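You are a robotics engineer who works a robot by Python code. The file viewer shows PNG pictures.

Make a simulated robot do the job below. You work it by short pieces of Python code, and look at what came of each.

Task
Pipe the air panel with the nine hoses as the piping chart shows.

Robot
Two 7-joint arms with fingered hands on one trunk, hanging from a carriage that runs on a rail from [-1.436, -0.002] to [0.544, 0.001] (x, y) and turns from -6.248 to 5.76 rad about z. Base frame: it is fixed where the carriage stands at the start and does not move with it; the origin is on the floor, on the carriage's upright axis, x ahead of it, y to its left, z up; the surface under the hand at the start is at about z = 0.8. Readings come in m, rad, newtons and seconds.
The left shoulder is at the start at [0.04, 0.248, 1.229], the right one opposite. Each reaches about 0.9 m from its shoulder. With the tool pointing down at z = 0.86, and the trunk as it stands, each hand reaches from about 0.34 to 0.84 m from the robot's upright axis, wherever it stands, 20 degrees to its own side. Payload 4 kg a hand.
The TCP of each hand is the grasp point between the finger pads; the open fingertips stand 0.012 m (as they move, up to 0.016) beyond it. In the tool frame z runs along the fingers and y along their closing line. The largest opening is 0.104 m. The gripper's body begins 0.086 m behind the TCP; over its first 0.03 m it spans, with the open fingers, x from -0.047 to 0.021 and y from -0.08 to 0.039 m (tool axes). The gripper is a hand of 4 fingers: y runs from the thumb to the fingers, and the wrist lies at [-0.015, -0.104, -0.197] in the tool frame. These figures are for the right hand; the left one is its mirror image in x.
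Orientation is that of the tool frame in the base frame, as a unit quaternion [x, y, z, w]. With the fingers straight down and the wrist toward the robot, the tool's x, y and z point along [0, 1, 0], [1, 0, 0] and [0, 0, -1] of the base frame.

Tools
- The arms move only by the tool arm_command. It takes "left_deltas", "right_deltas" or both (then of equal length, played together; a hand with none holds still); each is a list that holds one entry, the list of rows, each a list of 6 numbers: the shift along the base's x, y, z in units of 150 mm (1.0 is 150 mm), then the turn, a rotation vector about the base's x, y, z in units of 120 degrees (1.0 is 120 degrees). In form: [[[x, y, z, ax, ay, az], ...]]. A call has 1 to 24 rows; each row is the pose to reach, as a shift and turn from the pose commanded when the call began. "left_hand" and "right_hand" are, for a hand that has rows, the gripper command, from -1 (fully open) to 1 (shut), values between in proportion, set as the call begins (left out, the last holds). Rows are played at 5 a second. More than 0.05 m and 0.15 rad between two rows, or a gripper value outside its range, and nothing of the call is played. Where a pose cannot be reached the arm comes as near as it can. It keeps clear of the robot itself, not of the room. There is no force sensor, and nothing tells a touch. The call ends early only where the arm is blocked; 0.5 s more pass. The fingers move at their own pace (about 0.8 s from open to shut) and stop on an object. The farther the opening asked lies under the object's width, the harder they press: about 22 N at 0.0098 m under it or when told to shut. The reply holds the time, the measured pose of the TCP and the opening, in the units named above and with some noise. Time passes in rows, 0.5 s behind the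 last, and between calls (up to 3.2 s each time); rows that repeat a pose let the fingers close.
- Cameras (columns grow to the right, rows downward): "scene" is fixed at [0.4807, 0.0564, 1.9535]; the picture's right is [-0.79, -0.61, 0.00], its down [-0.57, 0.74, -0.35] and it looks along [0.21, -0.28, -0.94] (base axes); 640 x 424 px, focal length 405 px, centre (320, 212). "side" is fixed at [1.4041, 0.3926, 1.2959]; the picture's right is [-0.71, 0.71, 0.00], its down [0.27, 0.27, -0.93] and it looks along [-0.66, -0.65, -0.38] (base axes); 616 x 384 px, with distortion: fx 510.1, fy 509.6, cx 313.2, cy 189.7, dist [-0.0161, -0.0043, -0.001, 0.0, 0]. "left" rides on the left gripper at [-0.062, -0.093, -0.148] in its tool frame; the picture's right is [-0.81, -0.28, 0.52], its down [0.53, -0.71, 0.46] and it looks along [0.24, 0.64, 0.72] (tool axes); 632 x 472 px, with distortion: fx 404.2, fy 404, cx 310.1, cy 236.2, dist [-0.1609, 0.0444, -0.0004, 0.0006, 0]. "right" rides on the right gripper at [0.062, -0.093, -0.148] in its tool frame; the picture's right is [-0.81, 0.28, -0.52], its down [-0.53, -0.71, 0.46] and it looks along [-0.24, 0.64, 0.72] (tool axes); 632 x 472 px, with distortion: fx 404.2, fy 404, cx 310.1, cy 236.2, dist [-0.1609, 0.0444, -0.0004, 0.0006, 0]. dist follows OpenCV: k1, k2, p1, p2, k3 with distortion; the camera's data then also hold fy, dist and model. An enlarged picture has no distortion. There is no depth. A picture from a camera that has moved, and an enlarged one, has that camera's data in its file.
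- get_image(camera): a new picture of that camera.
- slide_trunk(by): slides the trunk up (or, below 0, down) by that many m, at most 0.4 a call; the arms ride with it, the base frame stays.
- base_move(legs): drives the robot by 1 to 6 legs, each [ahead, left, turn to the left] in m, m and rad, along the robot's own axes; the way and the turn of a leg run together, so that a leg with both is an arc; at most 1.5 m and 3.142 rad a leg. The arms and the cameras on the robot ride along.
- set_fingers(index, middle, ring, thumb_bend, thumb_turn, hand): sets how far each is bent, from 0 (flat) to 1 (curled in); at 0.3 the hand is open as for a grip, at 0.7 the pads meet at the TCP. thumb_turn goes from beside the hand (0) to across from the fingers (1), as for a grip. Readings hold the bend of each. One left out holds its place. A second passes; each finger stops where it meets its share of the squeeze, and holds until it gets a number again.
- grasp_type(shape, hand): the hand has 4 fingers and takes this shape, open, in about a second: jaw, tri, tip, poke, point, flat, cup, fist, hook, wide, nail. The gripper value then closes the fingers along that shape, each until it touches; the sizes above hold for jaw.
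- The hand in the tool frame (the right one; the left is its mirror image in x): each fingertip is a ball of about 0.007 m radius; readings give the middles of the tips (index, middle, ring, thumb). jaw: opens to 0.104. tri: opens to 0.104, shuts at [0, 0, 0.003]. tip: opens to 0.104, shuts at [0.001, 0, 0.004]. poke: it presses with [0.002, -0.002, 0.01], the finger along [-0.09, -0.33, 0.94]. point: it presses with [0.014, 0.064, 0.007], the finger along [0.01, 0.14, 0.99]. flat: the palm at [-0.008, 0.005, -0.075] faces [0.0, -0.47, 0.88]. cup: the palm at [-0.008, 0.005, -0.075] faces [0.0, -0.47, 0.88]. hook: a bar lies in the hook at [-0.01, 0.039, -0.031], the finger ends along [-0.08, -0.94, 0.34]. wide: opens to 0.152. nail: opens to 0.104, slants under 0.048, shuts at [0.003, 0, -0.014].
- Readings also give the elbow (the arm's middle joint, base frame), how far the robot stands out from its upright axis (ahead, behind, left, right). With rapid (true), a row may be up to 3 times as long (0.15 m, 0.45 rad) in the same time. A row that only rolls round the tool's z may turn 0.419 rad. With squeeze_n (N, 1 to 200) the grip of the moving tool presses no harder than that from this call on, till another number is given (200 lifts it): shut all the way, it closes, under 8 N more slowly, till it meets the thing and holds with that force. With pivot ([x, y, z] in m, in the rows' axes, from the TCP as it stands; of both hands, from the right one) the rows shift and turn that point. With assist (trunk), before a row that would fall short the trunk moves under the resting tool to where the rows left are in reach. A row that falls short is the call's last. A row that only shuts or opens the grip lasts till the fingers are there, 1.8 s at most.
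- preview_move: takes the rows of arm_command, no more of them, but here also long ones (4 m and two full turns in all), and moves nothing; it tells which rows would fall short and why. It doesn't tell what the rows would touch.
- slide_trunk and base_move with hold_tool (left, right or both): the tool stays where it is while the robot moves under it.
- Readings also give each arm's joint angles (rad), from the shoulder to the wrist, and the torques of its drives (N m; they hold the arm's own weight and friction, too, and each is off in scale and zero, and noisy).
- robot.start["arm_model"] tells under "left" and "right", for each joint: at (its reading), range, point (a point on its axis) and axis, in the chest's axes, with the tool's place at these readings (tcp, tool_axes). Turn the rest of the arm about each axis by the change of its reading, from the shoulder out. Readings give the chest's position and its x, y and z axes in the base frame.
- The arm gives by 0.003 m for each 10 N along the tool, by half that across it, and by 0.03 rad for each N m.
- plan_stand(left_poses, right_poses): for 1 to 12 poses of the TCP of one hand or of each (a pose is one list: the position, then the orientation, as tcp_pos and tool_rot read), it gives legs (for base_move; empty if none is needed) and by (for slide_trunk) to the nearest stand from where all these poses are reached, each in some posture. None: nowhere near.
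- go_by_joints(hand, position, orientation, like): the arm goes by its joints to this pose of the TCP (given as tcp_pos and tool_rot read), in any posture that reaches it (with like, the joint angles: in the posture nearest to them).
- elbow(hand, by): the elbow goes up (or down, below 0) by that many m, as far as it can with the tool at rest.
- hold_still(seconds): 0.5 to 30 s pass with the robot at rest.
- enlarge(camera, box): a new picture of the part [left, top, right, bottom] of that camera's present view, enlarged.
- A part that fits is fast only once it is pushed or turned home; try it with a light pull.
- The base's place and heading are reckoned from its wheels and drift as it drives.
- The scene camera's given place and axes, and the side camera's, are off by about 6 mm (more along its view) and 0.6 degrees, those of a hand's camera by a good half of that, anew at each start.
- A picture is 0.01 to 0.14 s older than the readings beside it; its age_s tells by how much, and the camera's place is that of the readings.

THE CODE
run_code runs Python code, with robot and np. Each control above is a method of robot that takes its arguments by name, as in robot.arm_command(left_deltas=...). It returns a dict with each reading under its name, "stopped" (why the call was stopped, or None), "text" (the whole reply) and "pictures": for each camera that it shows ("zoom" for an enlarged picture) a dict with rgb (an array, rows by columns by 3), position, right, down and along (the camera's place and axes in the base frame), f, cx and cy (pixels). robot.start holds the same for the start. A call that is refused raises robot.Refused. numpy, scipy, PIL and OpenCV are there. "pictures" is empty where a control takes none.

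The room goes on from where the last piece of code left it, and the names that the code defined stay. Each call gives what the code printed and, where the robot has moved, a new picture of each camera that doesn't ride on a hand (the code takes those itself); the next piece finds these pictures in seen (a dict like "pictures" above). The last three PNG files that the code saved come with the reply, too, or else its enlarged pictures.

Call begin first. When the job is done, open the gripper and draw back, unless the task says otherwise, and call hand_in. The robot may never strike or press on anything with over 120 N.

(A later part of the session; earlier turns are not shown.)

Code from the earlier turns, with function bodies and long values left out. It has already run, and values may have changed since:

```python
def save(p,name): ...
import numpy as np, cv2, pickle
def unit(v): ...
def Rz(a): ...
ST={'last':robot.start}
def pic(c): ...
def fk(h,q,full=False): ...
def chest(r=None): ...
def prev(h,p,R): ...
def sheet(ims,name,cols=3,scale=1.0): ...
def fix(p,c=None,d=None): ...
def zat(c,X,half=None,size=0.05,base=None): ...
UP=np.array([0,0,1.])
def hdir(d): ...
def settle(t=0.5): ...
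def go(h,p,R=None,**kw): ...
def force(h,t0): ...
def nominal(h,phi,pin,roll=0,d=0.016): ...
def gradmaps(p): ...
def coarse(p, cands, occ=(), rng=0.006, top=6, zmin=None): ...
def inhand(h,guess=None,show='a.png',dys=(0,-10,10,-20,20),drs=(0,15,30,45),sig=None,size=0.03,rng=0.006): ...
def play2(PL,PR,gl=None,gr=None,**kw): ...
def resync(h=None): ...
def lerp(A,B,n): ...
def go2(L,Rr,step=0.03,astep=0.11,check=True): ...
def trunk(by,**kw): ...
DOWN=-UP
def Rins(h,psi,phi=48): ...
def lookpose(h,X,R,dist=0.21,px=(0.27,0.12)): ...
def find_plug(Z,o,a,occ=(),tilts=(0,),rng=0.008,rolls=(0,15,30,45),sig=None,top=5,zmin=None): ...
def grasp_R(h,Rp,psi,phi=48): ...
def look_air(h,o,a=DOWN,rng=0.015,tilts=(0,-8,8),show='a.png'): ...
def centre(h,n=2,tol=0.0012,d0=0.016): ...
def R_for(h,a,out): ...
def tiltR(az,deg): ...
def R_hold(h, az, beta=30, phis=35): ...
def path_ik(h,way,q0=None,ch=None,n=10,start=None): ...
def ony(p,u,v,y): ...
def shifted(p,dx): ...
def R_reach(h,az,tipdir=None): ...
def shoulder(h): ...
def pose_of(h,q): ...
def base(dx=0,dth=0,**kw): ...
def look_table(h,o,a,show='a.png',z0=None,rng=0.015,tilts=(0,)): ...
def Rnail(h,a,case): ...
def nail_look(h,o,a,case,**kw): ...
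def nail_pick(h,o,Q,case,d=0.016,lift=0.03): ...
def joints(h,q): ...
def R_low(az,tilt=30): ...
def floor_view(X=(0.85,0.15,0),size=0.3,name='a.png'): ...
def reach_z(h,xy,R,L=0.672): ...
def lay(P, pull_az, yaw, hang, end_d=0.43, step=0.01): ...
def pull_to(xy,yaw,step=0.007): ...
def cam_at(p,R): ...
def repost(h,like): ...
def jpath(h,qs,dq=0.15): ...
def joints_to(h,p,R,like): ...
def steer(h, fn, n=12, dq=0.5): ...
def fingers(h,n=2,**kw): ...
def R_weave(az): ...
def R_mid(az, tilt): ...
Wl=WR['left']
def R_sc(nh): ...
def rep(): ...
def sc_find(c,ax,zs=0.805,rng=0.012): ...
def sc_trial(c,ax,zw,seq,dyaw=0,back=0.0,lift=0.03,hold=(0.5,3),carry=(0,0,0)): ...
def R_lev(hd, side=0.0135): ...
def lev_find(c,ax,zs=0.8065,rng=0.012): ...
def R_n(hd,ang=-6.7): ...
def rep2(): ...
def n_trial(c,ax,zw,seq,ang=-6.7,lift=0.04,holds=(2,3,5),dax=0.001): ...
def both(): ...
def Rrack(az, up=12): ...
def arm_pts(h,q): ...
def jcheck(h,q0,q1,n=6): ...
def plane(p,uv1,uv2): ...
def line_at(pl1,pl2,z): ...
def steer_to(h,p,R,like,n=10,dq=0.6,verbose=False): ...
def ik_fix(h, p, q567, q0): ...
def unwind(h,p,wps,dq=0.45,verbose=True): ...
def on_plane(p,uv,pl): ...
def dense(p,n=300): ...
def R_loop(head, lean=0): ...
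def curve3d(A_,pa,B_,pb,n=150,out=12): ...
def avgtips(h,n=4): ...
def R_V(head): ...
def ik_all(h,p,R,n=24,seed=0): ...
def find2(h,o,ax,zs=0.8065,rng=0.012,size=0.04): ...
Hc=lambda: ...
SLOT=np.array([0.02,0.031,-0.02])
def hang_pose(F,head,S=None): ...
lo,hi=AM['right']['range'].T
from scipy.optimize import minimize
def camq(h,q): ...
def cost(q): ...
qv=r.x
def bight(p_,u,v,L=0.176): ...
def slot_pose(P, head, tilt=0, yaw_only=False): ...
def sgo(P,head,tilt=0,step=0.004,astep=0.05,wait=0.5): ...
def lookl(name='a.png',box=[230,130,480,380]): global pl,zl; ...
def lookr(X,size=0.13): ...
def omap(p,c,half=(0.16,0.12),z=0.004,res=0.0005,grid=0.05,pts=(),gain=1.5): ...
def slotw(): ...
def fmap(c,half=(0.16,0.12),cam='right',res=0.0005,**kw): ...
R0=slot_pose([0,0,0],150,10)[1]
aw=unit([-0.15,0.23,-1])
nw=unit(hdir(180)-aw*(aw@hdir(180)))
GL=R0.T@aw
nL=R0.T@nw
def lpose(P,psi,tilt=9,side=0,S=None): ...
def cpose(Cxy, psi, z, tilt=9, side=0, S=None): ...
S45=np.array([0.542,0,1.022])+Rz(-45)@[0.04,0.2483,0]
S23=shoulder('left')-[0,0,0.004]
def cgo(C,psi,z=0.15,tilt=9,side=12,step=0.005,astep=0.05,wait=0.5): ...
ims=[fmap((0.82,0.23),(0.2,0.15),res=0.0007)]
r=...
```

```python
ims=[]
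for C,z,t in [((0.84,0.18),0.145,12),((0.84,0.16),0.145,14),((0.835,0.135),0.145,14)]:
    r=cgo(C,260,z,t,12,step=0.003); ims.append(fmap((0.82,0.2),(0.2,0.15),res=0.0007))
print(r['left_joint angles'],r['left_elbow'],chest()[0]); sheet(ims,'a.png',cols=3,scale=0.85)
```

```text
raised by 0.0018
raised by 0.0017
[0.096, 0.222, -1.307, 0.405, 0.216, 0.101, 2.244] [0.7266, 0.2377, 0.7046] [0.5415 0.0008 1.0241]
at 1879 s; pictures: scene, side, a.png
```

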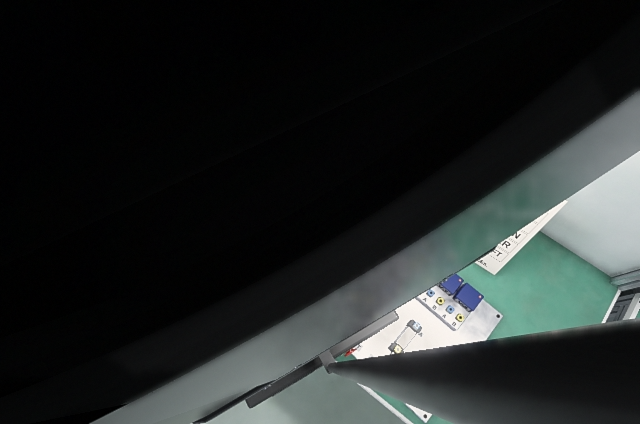

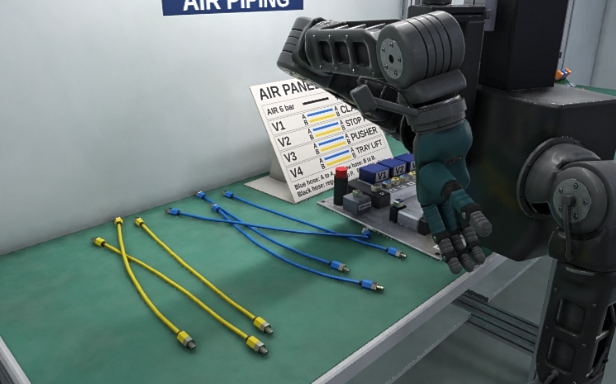

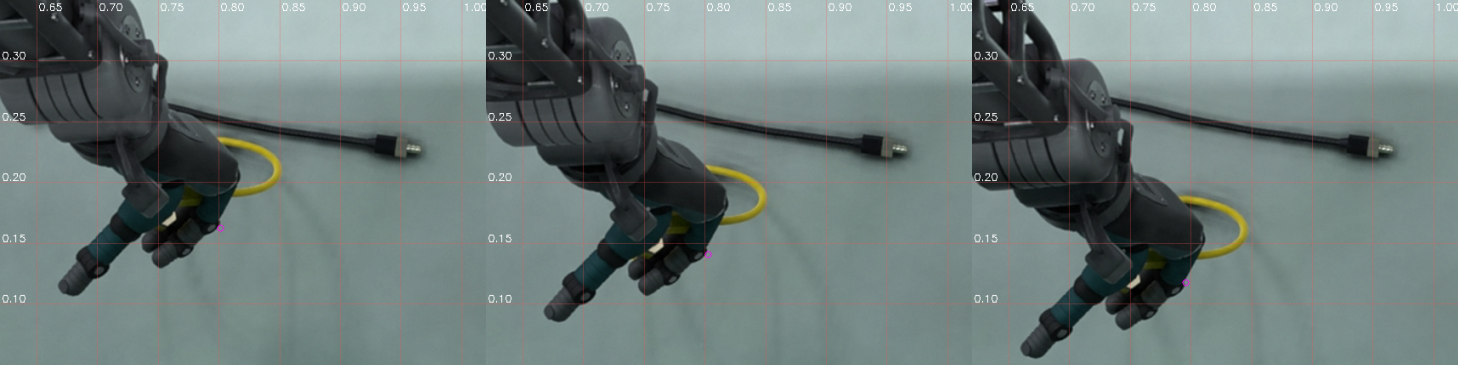

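```python
ims=[]
r=cgo((0.86,0.10),260,0.132,-3,10,step=0.003); ims.append(fmap((0.85,0.22),(0.14,0.11)))
for y in [0.14,0.17,0.19,0.21,0.23]:
    r=cgo((0.865,y),260,0.132,-3,10,step=0.003); ims.append(fmap((0.85,0.22),(0.14,0.11)))
print(r['left_joint angles'],r['left_elbow'],chest()[0]); sheet(ims,'a.png',cols=3,scale=0.85)
```

```text
raised by 0.0199
raised by 0.0147
raised by 0.0115
raised by 0.0101
raised by 0.0092
raised by 0.009
[0.12, 0.276, -1.293, 0.396, 0.3, -0.145, 2.168] [0.7394, 0.2495, 0.7096] [0.5415 0.0008 1.0243]
at 1901 s; pictures: scene, side, a.png
```

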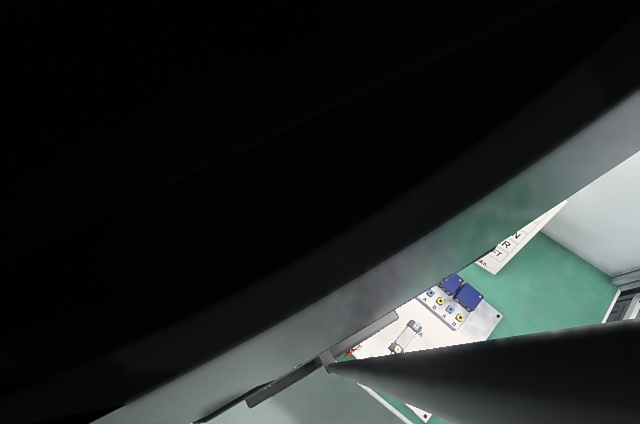

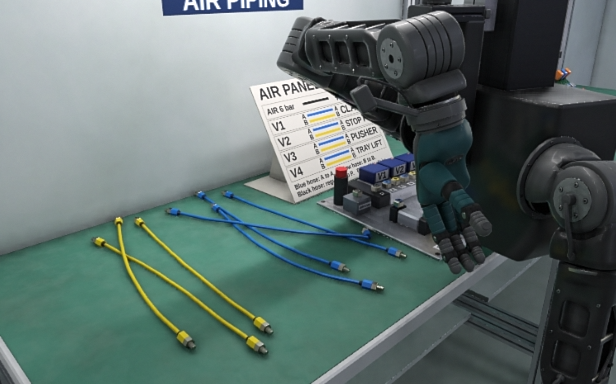

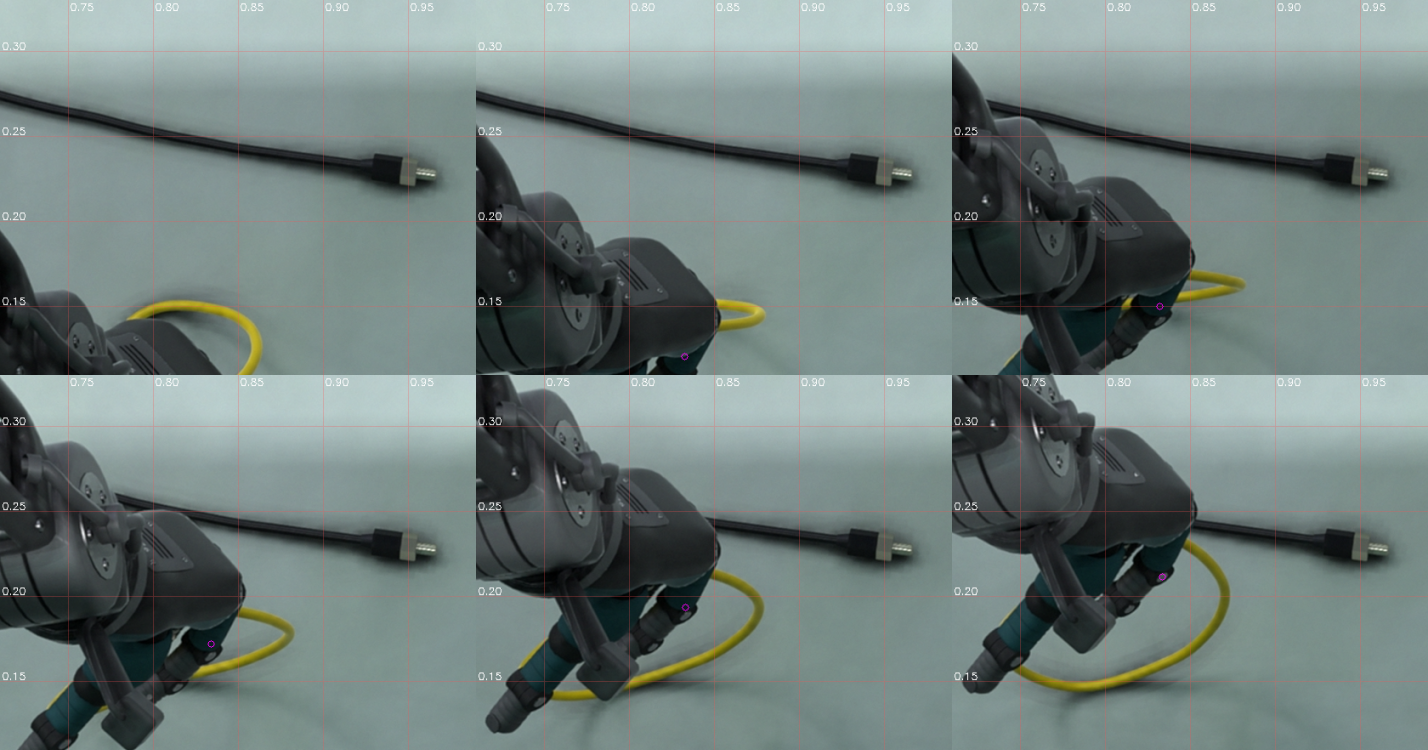

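```python
ims=[]
for y,t in [(0.26,-12),(0.29,-16),(0.305,-18),(0.32,-18),(0.335,-18),(0.35,-18)]:
    r=cgo((0.865,y),260,0.145,t,10,step=0.003); s=slotw(); ims.append(zat('left',[0.81,0.24,0.0],size=0.07))
print(r['left_joint angles'],r['left_elbow'],chest()[0],s); sheet(ims,'a.png',cols=3,scale=0.8)
```

```text
raised by 0.0003
raised by 0.002
raised by 0.0027
raised by 0.0036
raised by 0.0049
[0.042, 0.339, -1.122, 0.387, -0.037, -0.304, 2.354] [0.7307, 0.2823, 0.713] [0.5415 0.0008 1.0243] [0.8317 0.331  0.1486]
at 1919 s; pictures: scene, side, a.png
```

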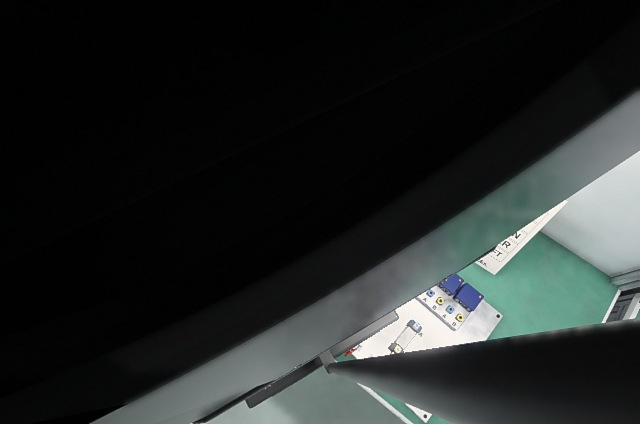

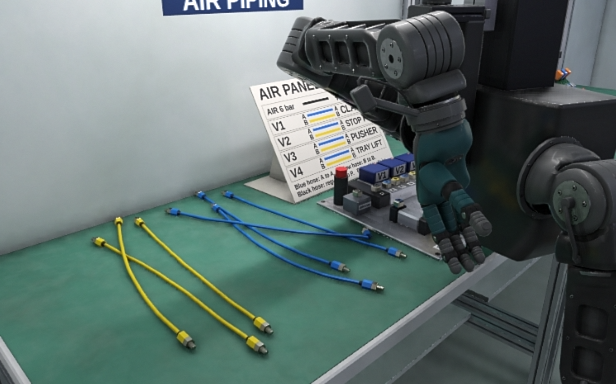

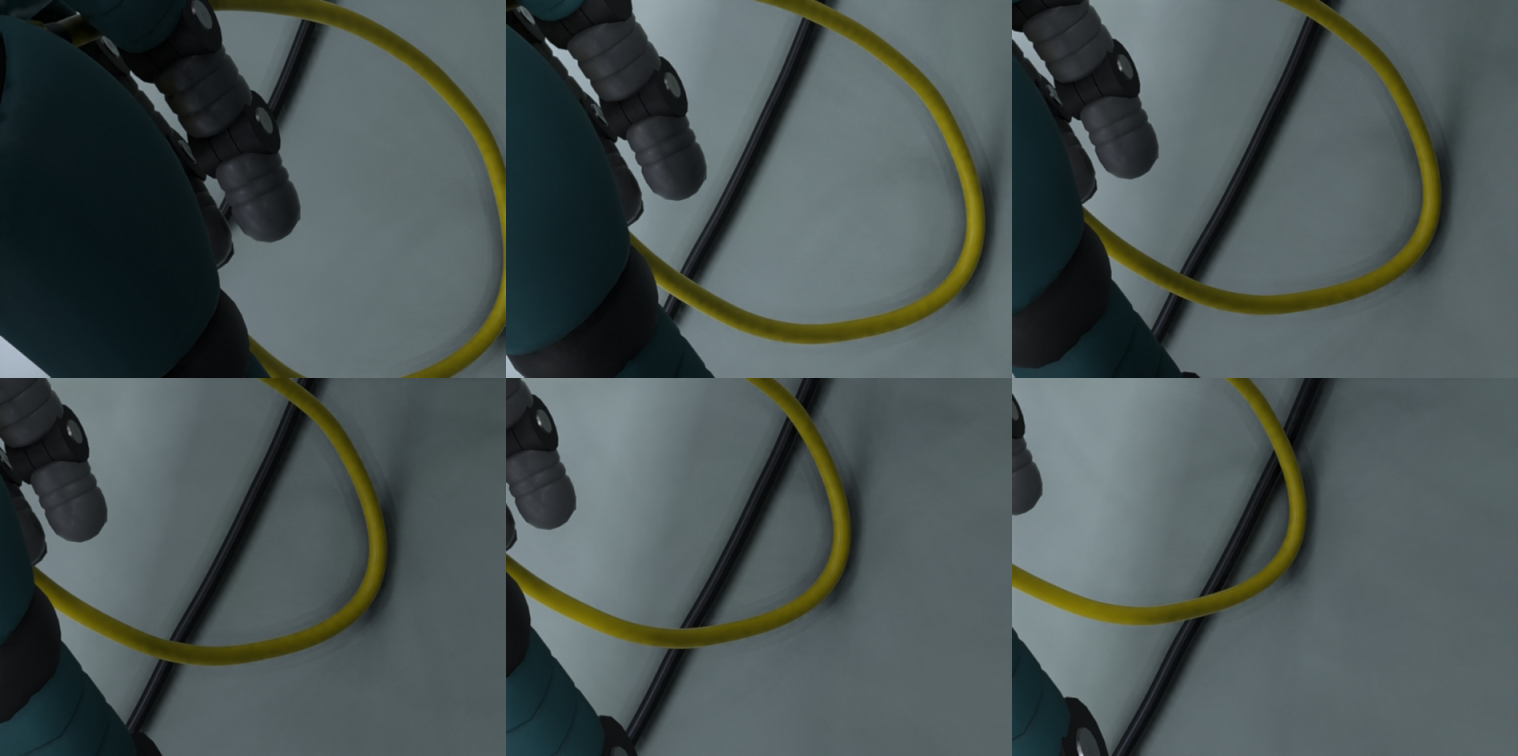

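```python
ims=[]
for y in [0.356,0.362,0.368,0.374,0.380,0.39]:
    r=cgo((0.865,y),260,0.145,-18,10,step=0.002); ims.append(omap(zat('left',[0.81,0.25,0.0],size=0.06),(0.81,0.25),(0.06,0.045),res=0.00025,grid=0.01))
sheet(ims,'a.png',cols=3)
```

```text
raised by 0.0055
raised by 0.0061
raised by 0.0068
raised by 0.0076
raised by 0.0084
raised by 0.0099
at 1933 s; pictures: scene, side, a.png
```

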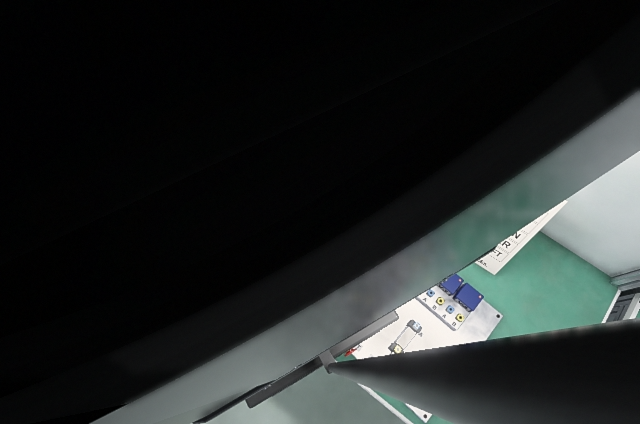

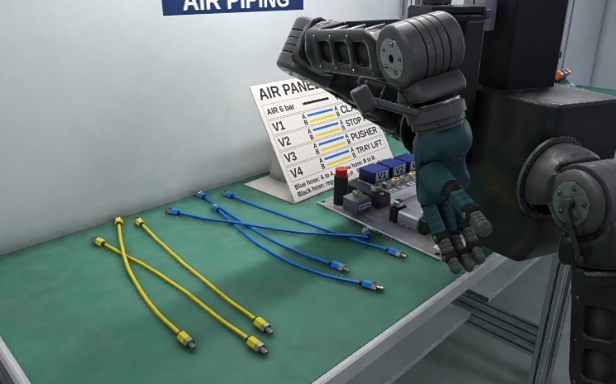

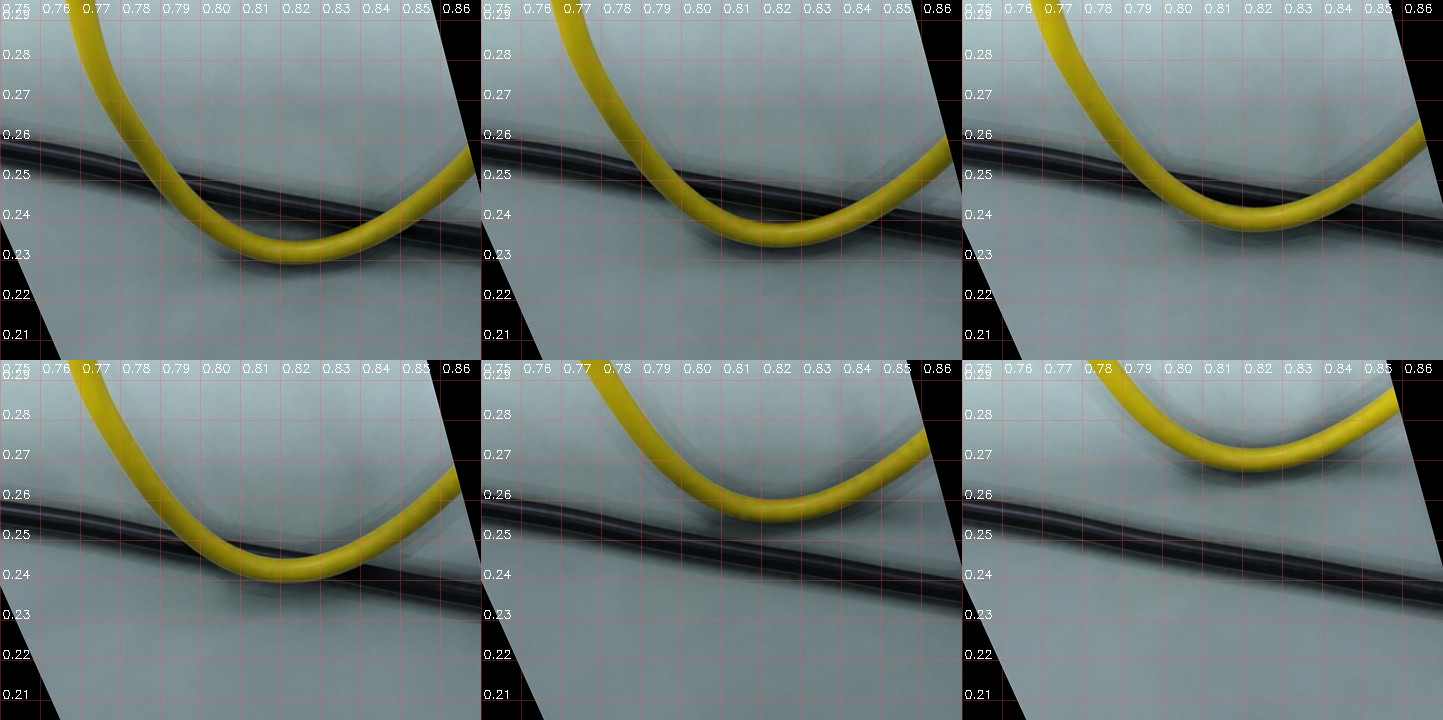

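```python
def lgo(P,psi,tilt=9,side=-13,step=0.005,astep=0.05,wait=0.5):
    p,R,d=lpose(P,psi,tilt,side)
    if d>0.6745: p=p+UP*(d-0.6745)*1.04; print('raised by',round(d-0.6745,4))
    r=go('left',p,R,step=step,astep=astep)
    if r is None or r['bad']: raise RuntimeError('arm')
    if wait: settle(wait)
    return r
cgo((0.85,0.37),260,0.21,-10,10)
lgo([0.78,0.30,0.215],170,0,0,step=0.008,astep=0.08,wait=0); r=lgo([0.80,0.16,0.205],82,5,-13,step=0.008,astep=0.08,wait=3); print(r['left_joint angles'],r['left_elbow'])
lgo([0.80,0.16,0.17],82,5,-13,step=0.003); ims=[]
for P,t in [([0.803,0.19,0.152],9),([0.806,0.23,0.15],11),([0.808,0.26,0.15],12),([0.81,0.28,0.15],12),([0.81,0.30,0.15],12),([0.81,0.32,0.15],12)]:
    r=lgo(P,82,t,-13,step=0.003); ims.append(fmap((0.83,0.26),(0.2,0.14),res=0.0008))
print(r['left_joint angles'],r['left_elbow'],chest()[0]); sheet(ims,'a.png',cols=3)
```

```text
[0.442, 0.394, -2.162, 1.059, 0.131, -0.791, 0.068] [0.8198, 0.2639, 0.7348]
[0.183, 0.321, -2.114, 0.447, 0.016, -0.45, 0.154] [0.74, 0.2704, 0.7112] [0.5409 0.0008 1.0254]
at 1973 s; pictures: scene, side, a.png
```

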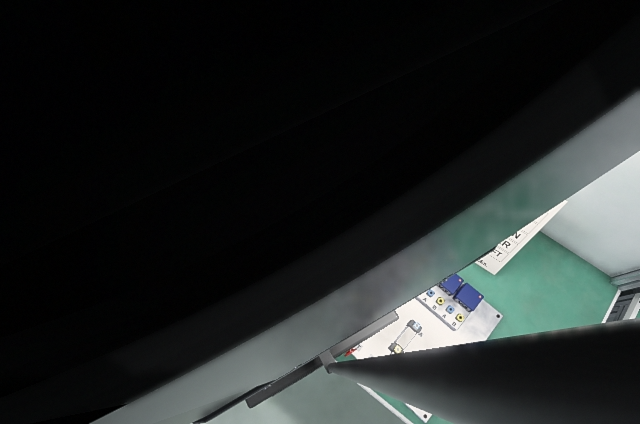

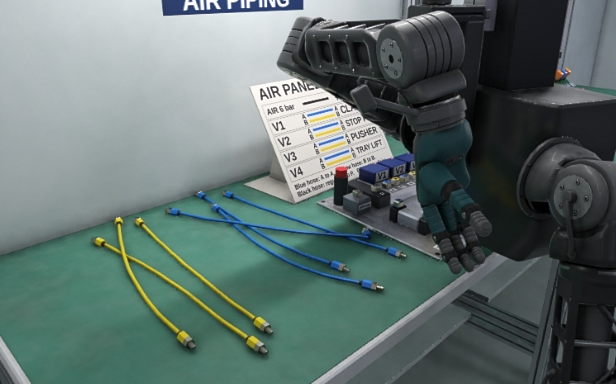

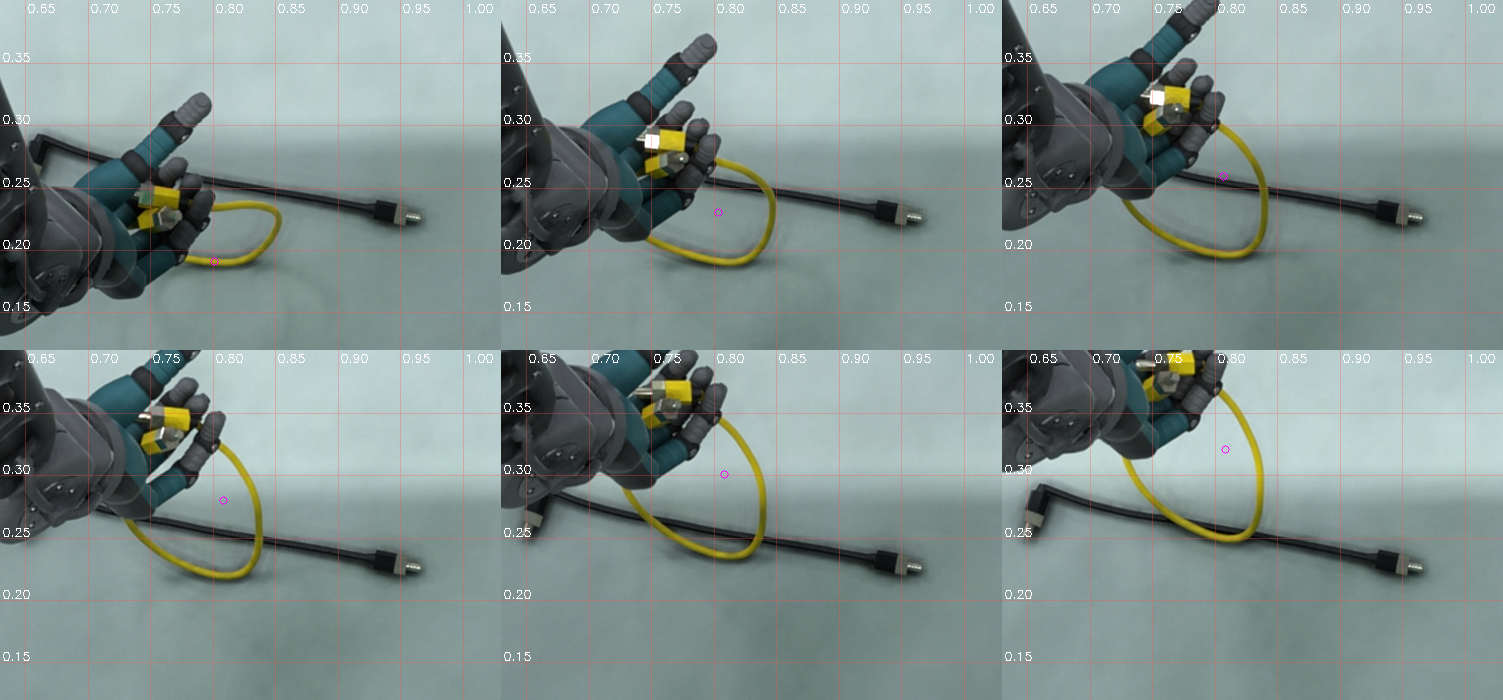

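```python
ims=[]
for P,t in [([0.808,0.33,0.15],16),([0.806,0.345,0.15],18),([0.804,0.36,0.15],18)]:
    r=lgo(P,82,t,-13,step=0.002); ims.append(fmap((0.82,0.27),(0.12,0.09),res=0.0005))
print(r['left_joint angles'],r['left_elbow'],chest()[0]); sheet(ims,'a.png',cols=3)
```

```text
raised by 0.0027
raised by 0.0055
raised by 0.0069
[0.15, 0.328, -2.093, 0.412, 0.101, -0.503, 0.065] [0.7328, 0.2755, 0.713] [0.5409 0.0009 1.0254]
at 1985 s; pictures: scene, side, a.png
```

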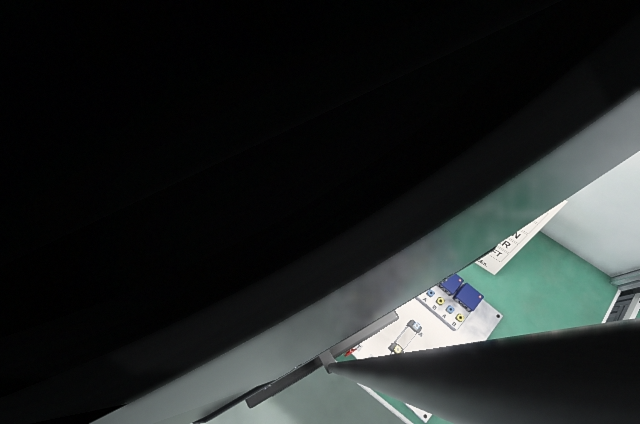

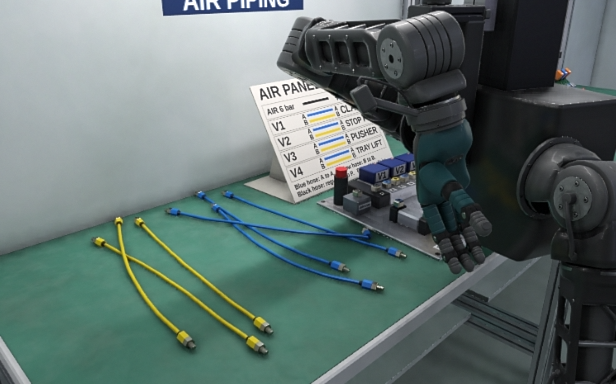

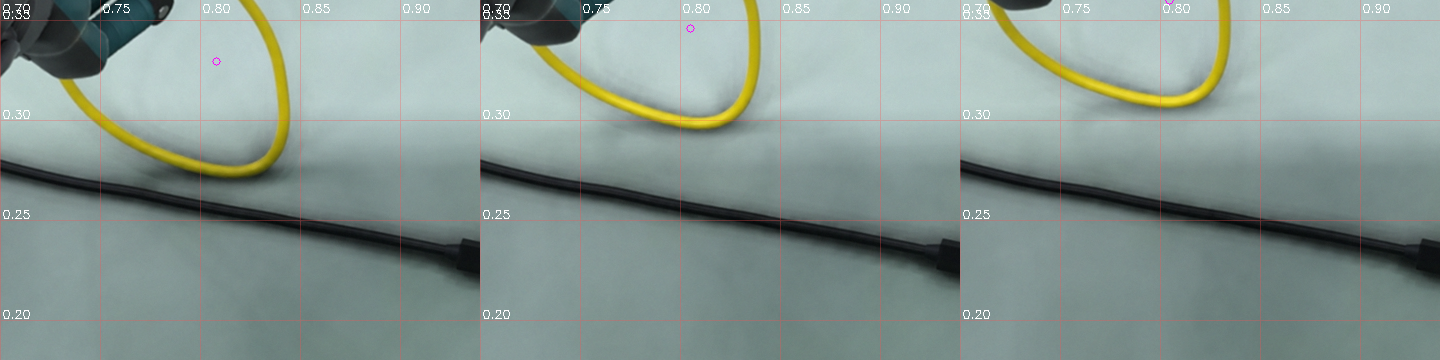

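```python
lgo([0.79,0.33,0.21],82,5,-13)
q0=np.array(ST['last']['right_joint angles']); Rh=Rz(-40); tgt=Rh.T@np.array([0.85-0.542,0.18,-1.02])
def cost(q):
    cp,Rc,p=camq('right',q); v=Rc.T@(tgt-cp); v=v/np.linalg.norm(v); want=unit([-0.2,-0.25,1]); x,T,P,A=fk('right',q,True); cw=Rh@cp
    return 10*np.sum((v-want)**2)+30*(cw[1]-0.15)**2+3*(cw[2]-0.25)**2+0.01*np.sum((q-q0)**2)+200*max(0,0.0-P[3][2])**2+200*max(0,0.02-p[2])**2+300*max(0,0.26-P[5][0])**2+300*max(0,0.24-p[0])**2
for s in [q0,qv]:
    r=minimize(cost,s,bounds=list(zip(lo+0.1,hi-0.1))); q=r.x; cp,Rc,p=camq('right',q); x,T,P,A=fk('right',q,True); print(np.round(q,2),round(r.fun,2),'cam',Rh@cp+[0.542,0,1.02],'tcp',p,'wr',P[5],'el',P[3])
    if s is q0: qv3=q
```

```text
[ 2.27 -0.3  -1.54  1.23 -0.75  1.71 -2.33] 0.36 cam [0.8816 0.0591 1.2095] tcp [0.2323 0.1957 0.0199] wr [0.2981 0.2271 0.2314] el [ 0.2699 -0.1226  0.1937]
[ 2.19 -0.3  -1.41  1.35  2.29 -1.36 -2.9 ] 1.12 cam [ 0.9537 -0.0124  1.1866] tcp [0.234  0.3162 0.0191] wr [0.2538 0.2258 0.2228] el [ 0.2826 -0.1229  0.1778]
at 1991 s; pictures: scene, side
```

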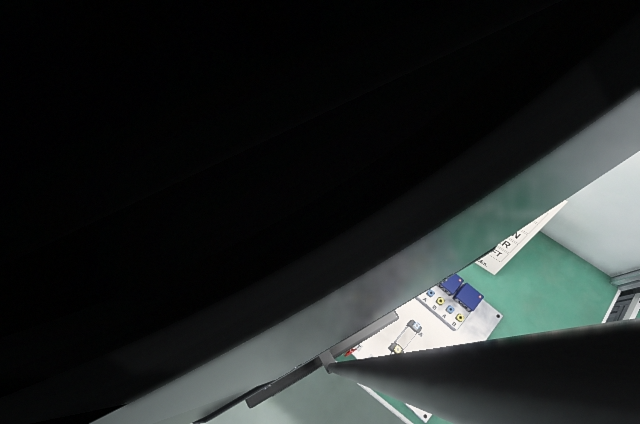

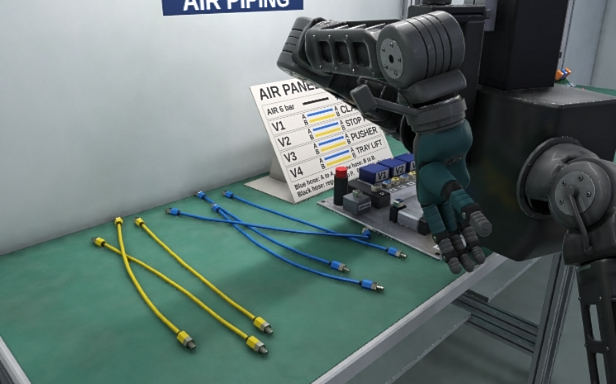

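```python
def zmin(Pxy,psi,t,s,S):
    p,R,d=lpose([*Pxy,0.15],psi,t,s,S); w=p+R@Wl-S; return float(round(0.15+(-np.sqrt(0.6745**2-w[0]**2-w[1]**2)-w[2]),3))
for hd in (-30,-40,-50):
    S=np.array([0.542,0,1.022])+Rz(hd)@[0.04,0.2483,0]; print(hd,S)
    for name,P,psi in [('south',(0.94,0.17),260),('sw',(0.915,0.185),220),('nose',(0.915,0.225),175),('north',(0.94,0.28),85)]:
        print('  ',name,[[zmin(P,psi,t,s,S) for s in (-13,0,12,24)] for t in (0,10)])
```

```text
-30 [0.7008 0.195  1.022 ]
   south [[0.203, 0.173, 0.16, 0.16], [0.211, 0.182, 0.168, 0.167]]
   sw [[0.187, 0.165, 0.158, 0.165], [0.203, 0.182, 0.175, 0.18]]
   nose [[0.17, 0.164, 0.171, 0.191], [0.19, 0.184, 0.191, 0.209]]
   north [[0.162, 0.169, 0.19, 0.225], [0.163, 0.17, 0.19, 0.223]]
-40 [0.7322 0.1645 1.022 ]
   south [[0.188, 0.162, 0.151, 0.153], [0.197, 0.171, 0.16, 0.162]]
   sw [[0.173, 0.155, 0.151, 0.161], [0.189, 0.171, 0.167, 0.175]]
   nose [[0.16, 0.155, 0.165, 0.187], [0.177, 0.173, 0.182, 0.202]]
   north [[0.158, 0.163, 0.181, 0.213], [0.158, 0.162, 0.18, 0.21]]
-50 [0.7579 0.129  1.022 ]
   south [[0.179, 0.155, 0.147, 0.152], [0.19, 0.167, 0.158, 0.161]]
   sw [[0.165, 0.15, 0.149, 0.162], [0.18, 0.166, 0.165, 0.176]]
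   nose [[0.154, 0.152, 0.163, 0.188], [0.169, 0.168, 0.179, 0.202]]
   north [[0.16, 0.162, 0.179, 0.208], [0.157, 0.16, 0.175, 0.203]]
at 1991 s; pictures: none, as the robot has not moved
```

```python
def cost(q):
    cp,Rc,p=camq('right',q); v=Rc.T@(tgt-cp); v=v/np.linalg.norm(v); want=unit([-0.25,-0.25,1]); x,T,P,A=fk('right',q,True); cw=Rh@cp
    yocc=0.03+(0.03-cw[1])*0.8/(cw[2]+0.22)
    return 5*np.sum((v-want)**2)+30*max(0,yocc-0.03)**2+0.02*np.sum((q-q0)**2)+3*(cw[0]-0.45)**2+300*max(0,0.24-P[5][0])**2+300*max(0,0.2-p[0])**2+200*max(0,0.1-p[2])**2
r=minimize(cost,q0,bounds=list(zip(lo+0.1,hi-0.1))); q=qv4=r.x; cp,Rc,p=camq('right',q); x,T,P,A=fk('right',q,True); print(np.round(q,2),round(r.fun,2),'cam',Rh@cp+[0.542,0,1.02],'tcp',p,'wr',P[5],'el',P[3]); print(q0); jcheck('right',q0,q)
print(prev('right',*pose_of('right',q)))
```

```text
[ 2.32 -0.3  -1.38  1.15 -0.6   1.66 -0.56] 0.02 cam [0.9585 0.0248 1.2696] tcp [0.1989 0.2778 0.0995] wr [0.2692 0.2169 0.3029] el [ 0.2558 -0.1231  0.2097]
[ 2.101 -0.229 -1.478  1.332 -0.859  1.36   0.22 ]
[0.93 0.16 1.03] elb [ 0.77 -0.25  1.18] wr [0.91 0.07 1.23]
[0.91 0.17 1.05] elb [ 0.76 -0.24  1.2 ] wr [0.91 0.07 1.25]
[0.9  0.17 1.07] elb [ 0.75 -0.24  1.21] wr [0.9  0.08 1.27]
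[0.88 0.17 1.09] elb [ 0.75 -0.23  1.22] wr [0.89 0.08 1.29]
[0.85 0.18 1.11] elb [ 0.74 -0.22  1.23] wr [0.88 0.09 1.31]
[0.83 0.18 1.12] elb [ 0.73 -0.21  1.24] wr [0.87 0.1  1.33]
every row is in reach
right fingertips at the last pose, as now bent (base frame): [[0.84, 0.145, 1.076], [0.823, 0.143, 1.078], [0.809, 0.135, 1.082], [0.83, 0.218, 1.171]]
at 1995 s; pictures: scene, side
```

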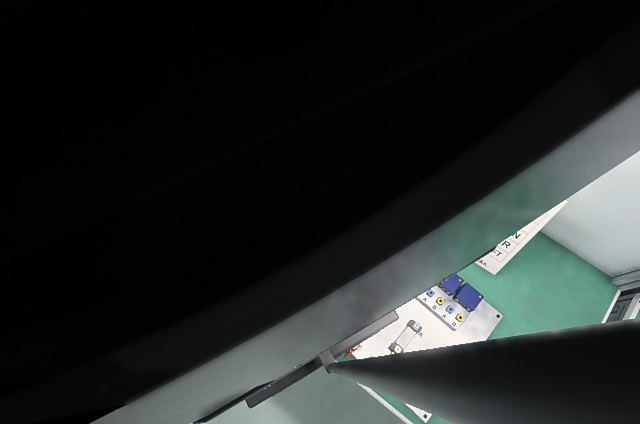

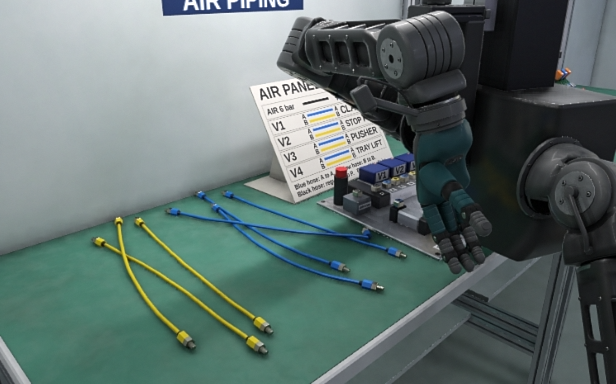

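```python
r=go('right',*pose_of('right',qv4),step=0.015,astep=0.06); print(r['right_joint angles'],chest()[0])
lgo([0.78,0.32,0.22],170,0,0,step=0.008,astep=0.08,wait=0); r=lgo([0.80,0.33,0.22],258,0,12,step=0.008,astep=0.08)
r=base(0,-16.5); print(r['robot x, y, heading'],shoulder('left'),chest()[0],r['left_elbow'],slotw())
r=lgo([0.945,0.265,0.20],260,-5,14,step=0.006,wait=3); print(r['left_joint angles'],r['left_elbow'],chest()[0])
r=lgo([0.945,0.265,0.172],260,-5,14,step=0.003,wait=1)
pl=fix(pic('left')); sheet([fmap((0.9,0.22),(0.16,0.12)),omap(pl,(0.9,0.22),pts=[slotw()])],'a.png',cols=2)
```

```text
[2.267, -0.309, -1.321, 1.155, -0.672, 1.686, -0.527] [0.5424 0.0003 1.0249]
[0.5393, -0.0004, -0.69] [0.7297 0.1667 1.025 ] [0.5414 0.     1.025 ] [0.7896, 0.3628, 0.7729] [0.8822 0.2424 0.2196]
[-0.305, 0.546, -0.49, 0.88, 0.363, -0.279, 1.784] [0.783, 0.3228, 0.7442] [0.5414 0.     1.025 ]
at 2024 s; pictures: scene, side, a.png
```

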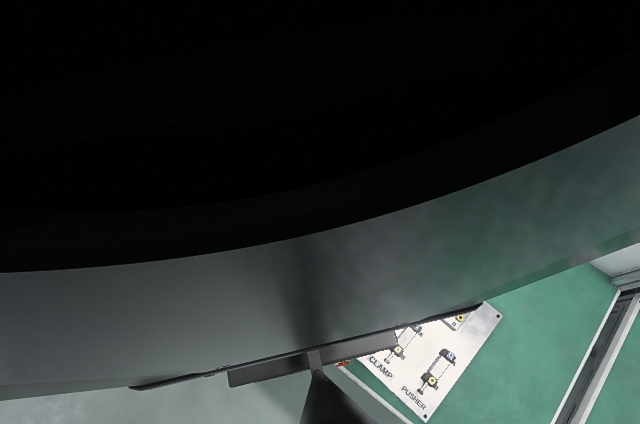

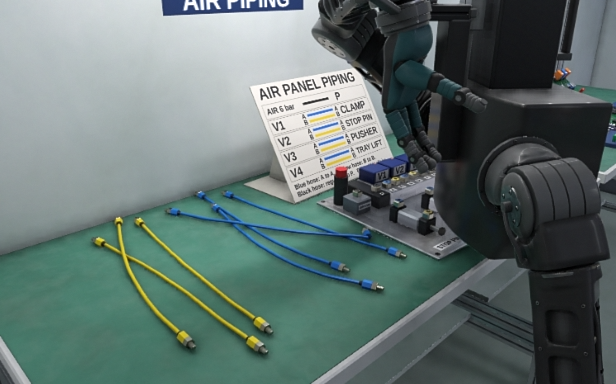

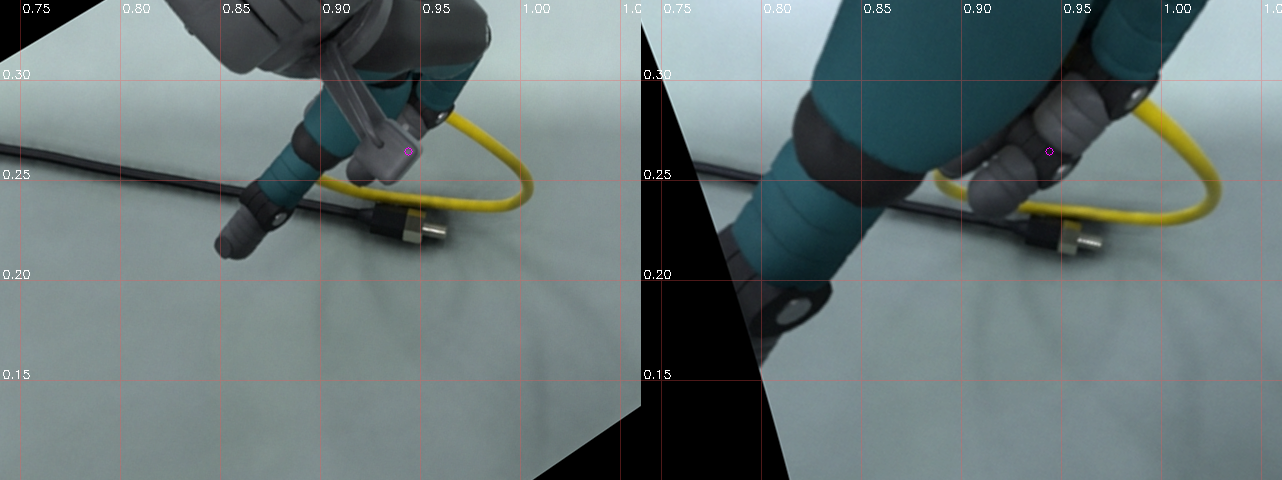

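```python
ims=[]
for P,t in [([0.938,0.25,0.155],-3),([0.93,0.22,0.15],0),([0.925,0.19,0.15],3),([0.92,0.165,0.15],5),([0.915,0.145,0.15],5),([0.908,0.125,0.15],5)]:
    r=lgo(P,258,t,14,step=0.003); ims.append(fmap((0.9,0.2),(0.12,0.09)))
print(r['left_joint angles'],r['left_elbow'],chest()[0]); sheet(ims,'a.png',cols=3)
```

```text
raised by 0.0037
raised by 0.0052
raised by 0.0036
raised by 0.0025
raised by 0.0006
[0.026, 0.305, -0.897, 0.431, 0.716, -0.026, 1.625] [0.7989, 0.2069, 0.7083] [0.5414 0.     1.025 ]
at 2045 s; pictures: scene, side, a.png
```

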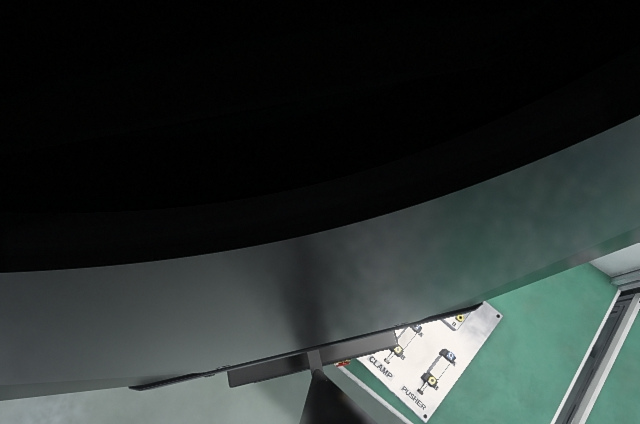

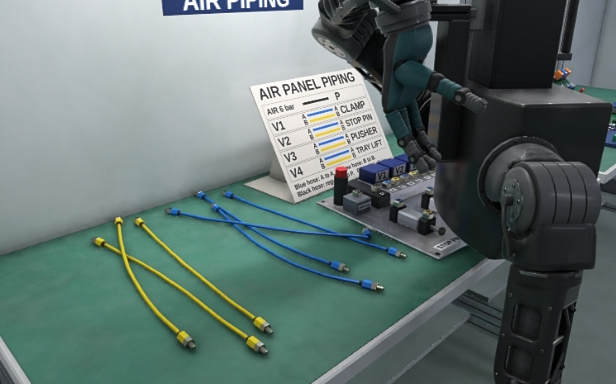

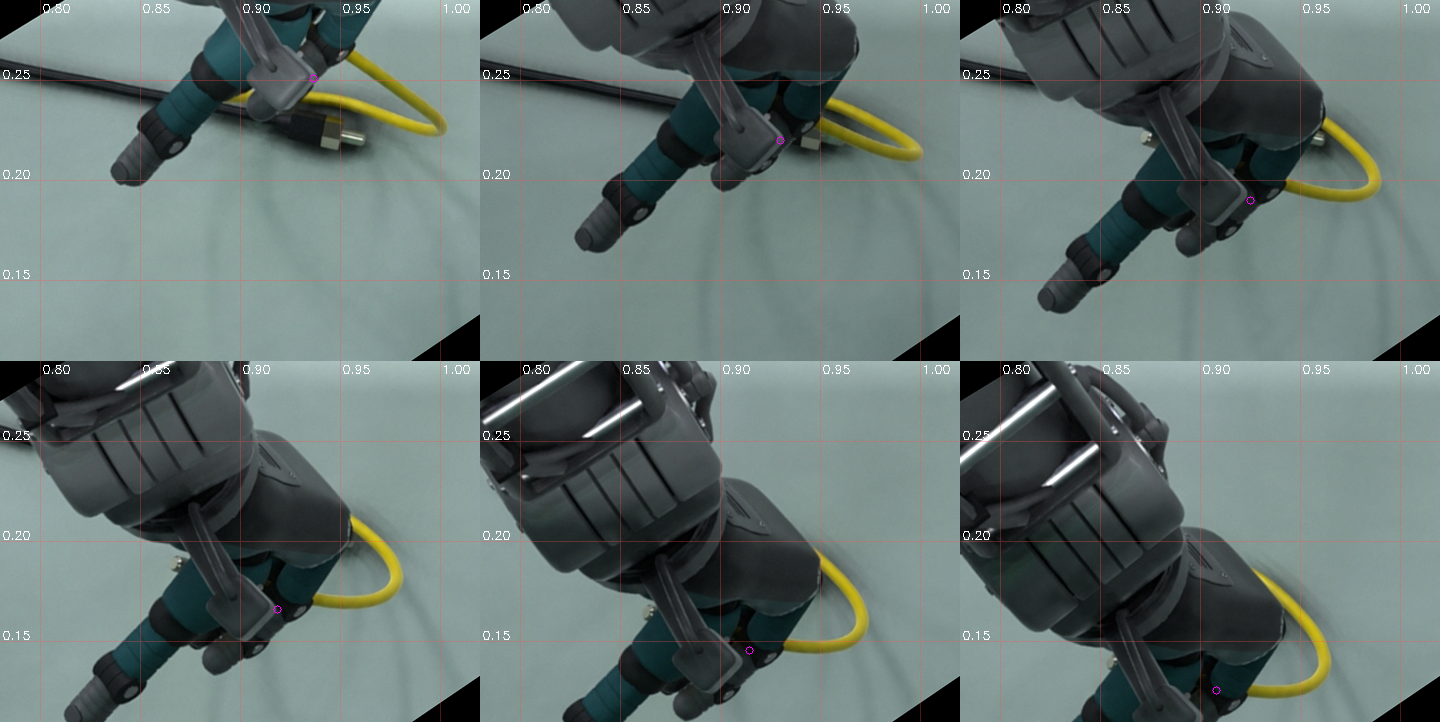

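```python
pl=fix(pic('left')); pr=fix(pic('right')); sheet([omap(pl,(0.8,0.18),(0.22,0.16),res=0.0007,pts=[slotw()]),omap(zat('right',[0.8,0.18,0],size=0.22),(0.8,0.18),(0.22,0.16),res=0.0007,pts=[slotw()])],'a.png',cols=2); save(pl,'b.png')
```

```text
at 2047 s; pictures: a.png, b.png
```

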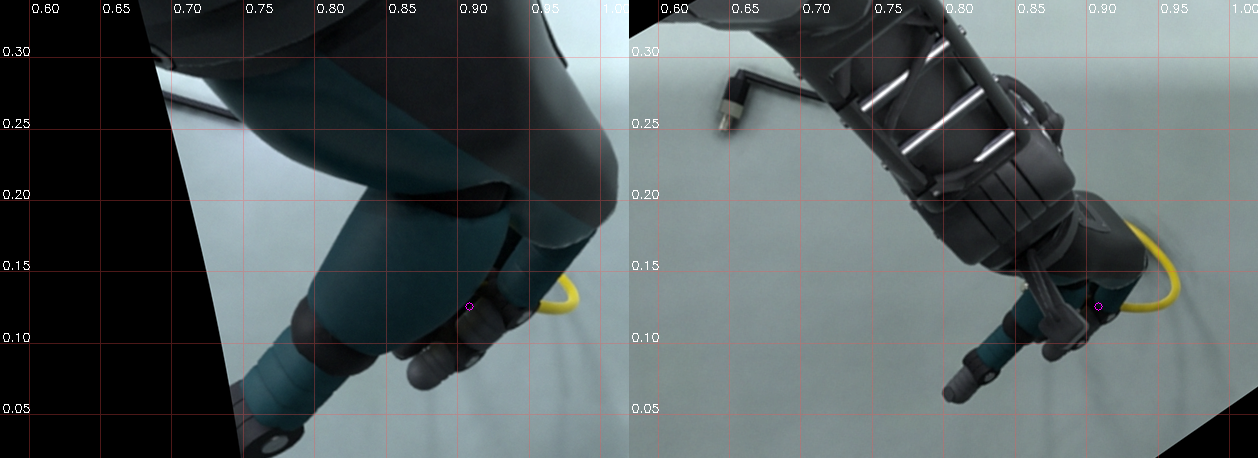

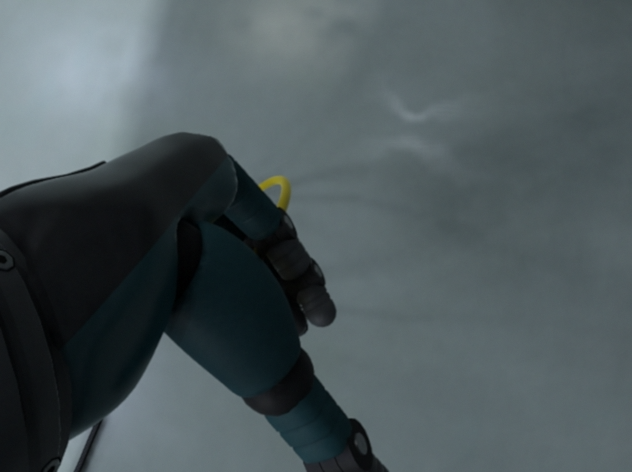

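```python
PV=np.array([0.66,0.287,0])
def arc(a,rad=0.283,lead=0.062,z=0.148,t=6,s=14,dpsi=14,**kw):
    C=PV+hdir(a)*rad; P=C+hdir(a-100)*lead; P[2]=z; return lgo(P,a-90+dpsi,t,s,**kw)
ims=[]
for a in [-28,-34,-40,-46,-52,-58]:
    r=arc(a,step=0.003); c=PV+hdir(a)*0.26; ims.append(fmap(c[:2],(0.12,0.09)))
print(r['left_joint angles'],r['left_elbow'],chest()[0]); sheet(ims,'a.png',cols=3)
```

```text
[-0.134, 0.073, -0.604, 0.548, 0.162, -0.127, 1.286] [0.7193, 0.1824, 0.6999] [0.5414 0.     1.025 ]
at 2071 s; pictures: scene, side, a.png
```

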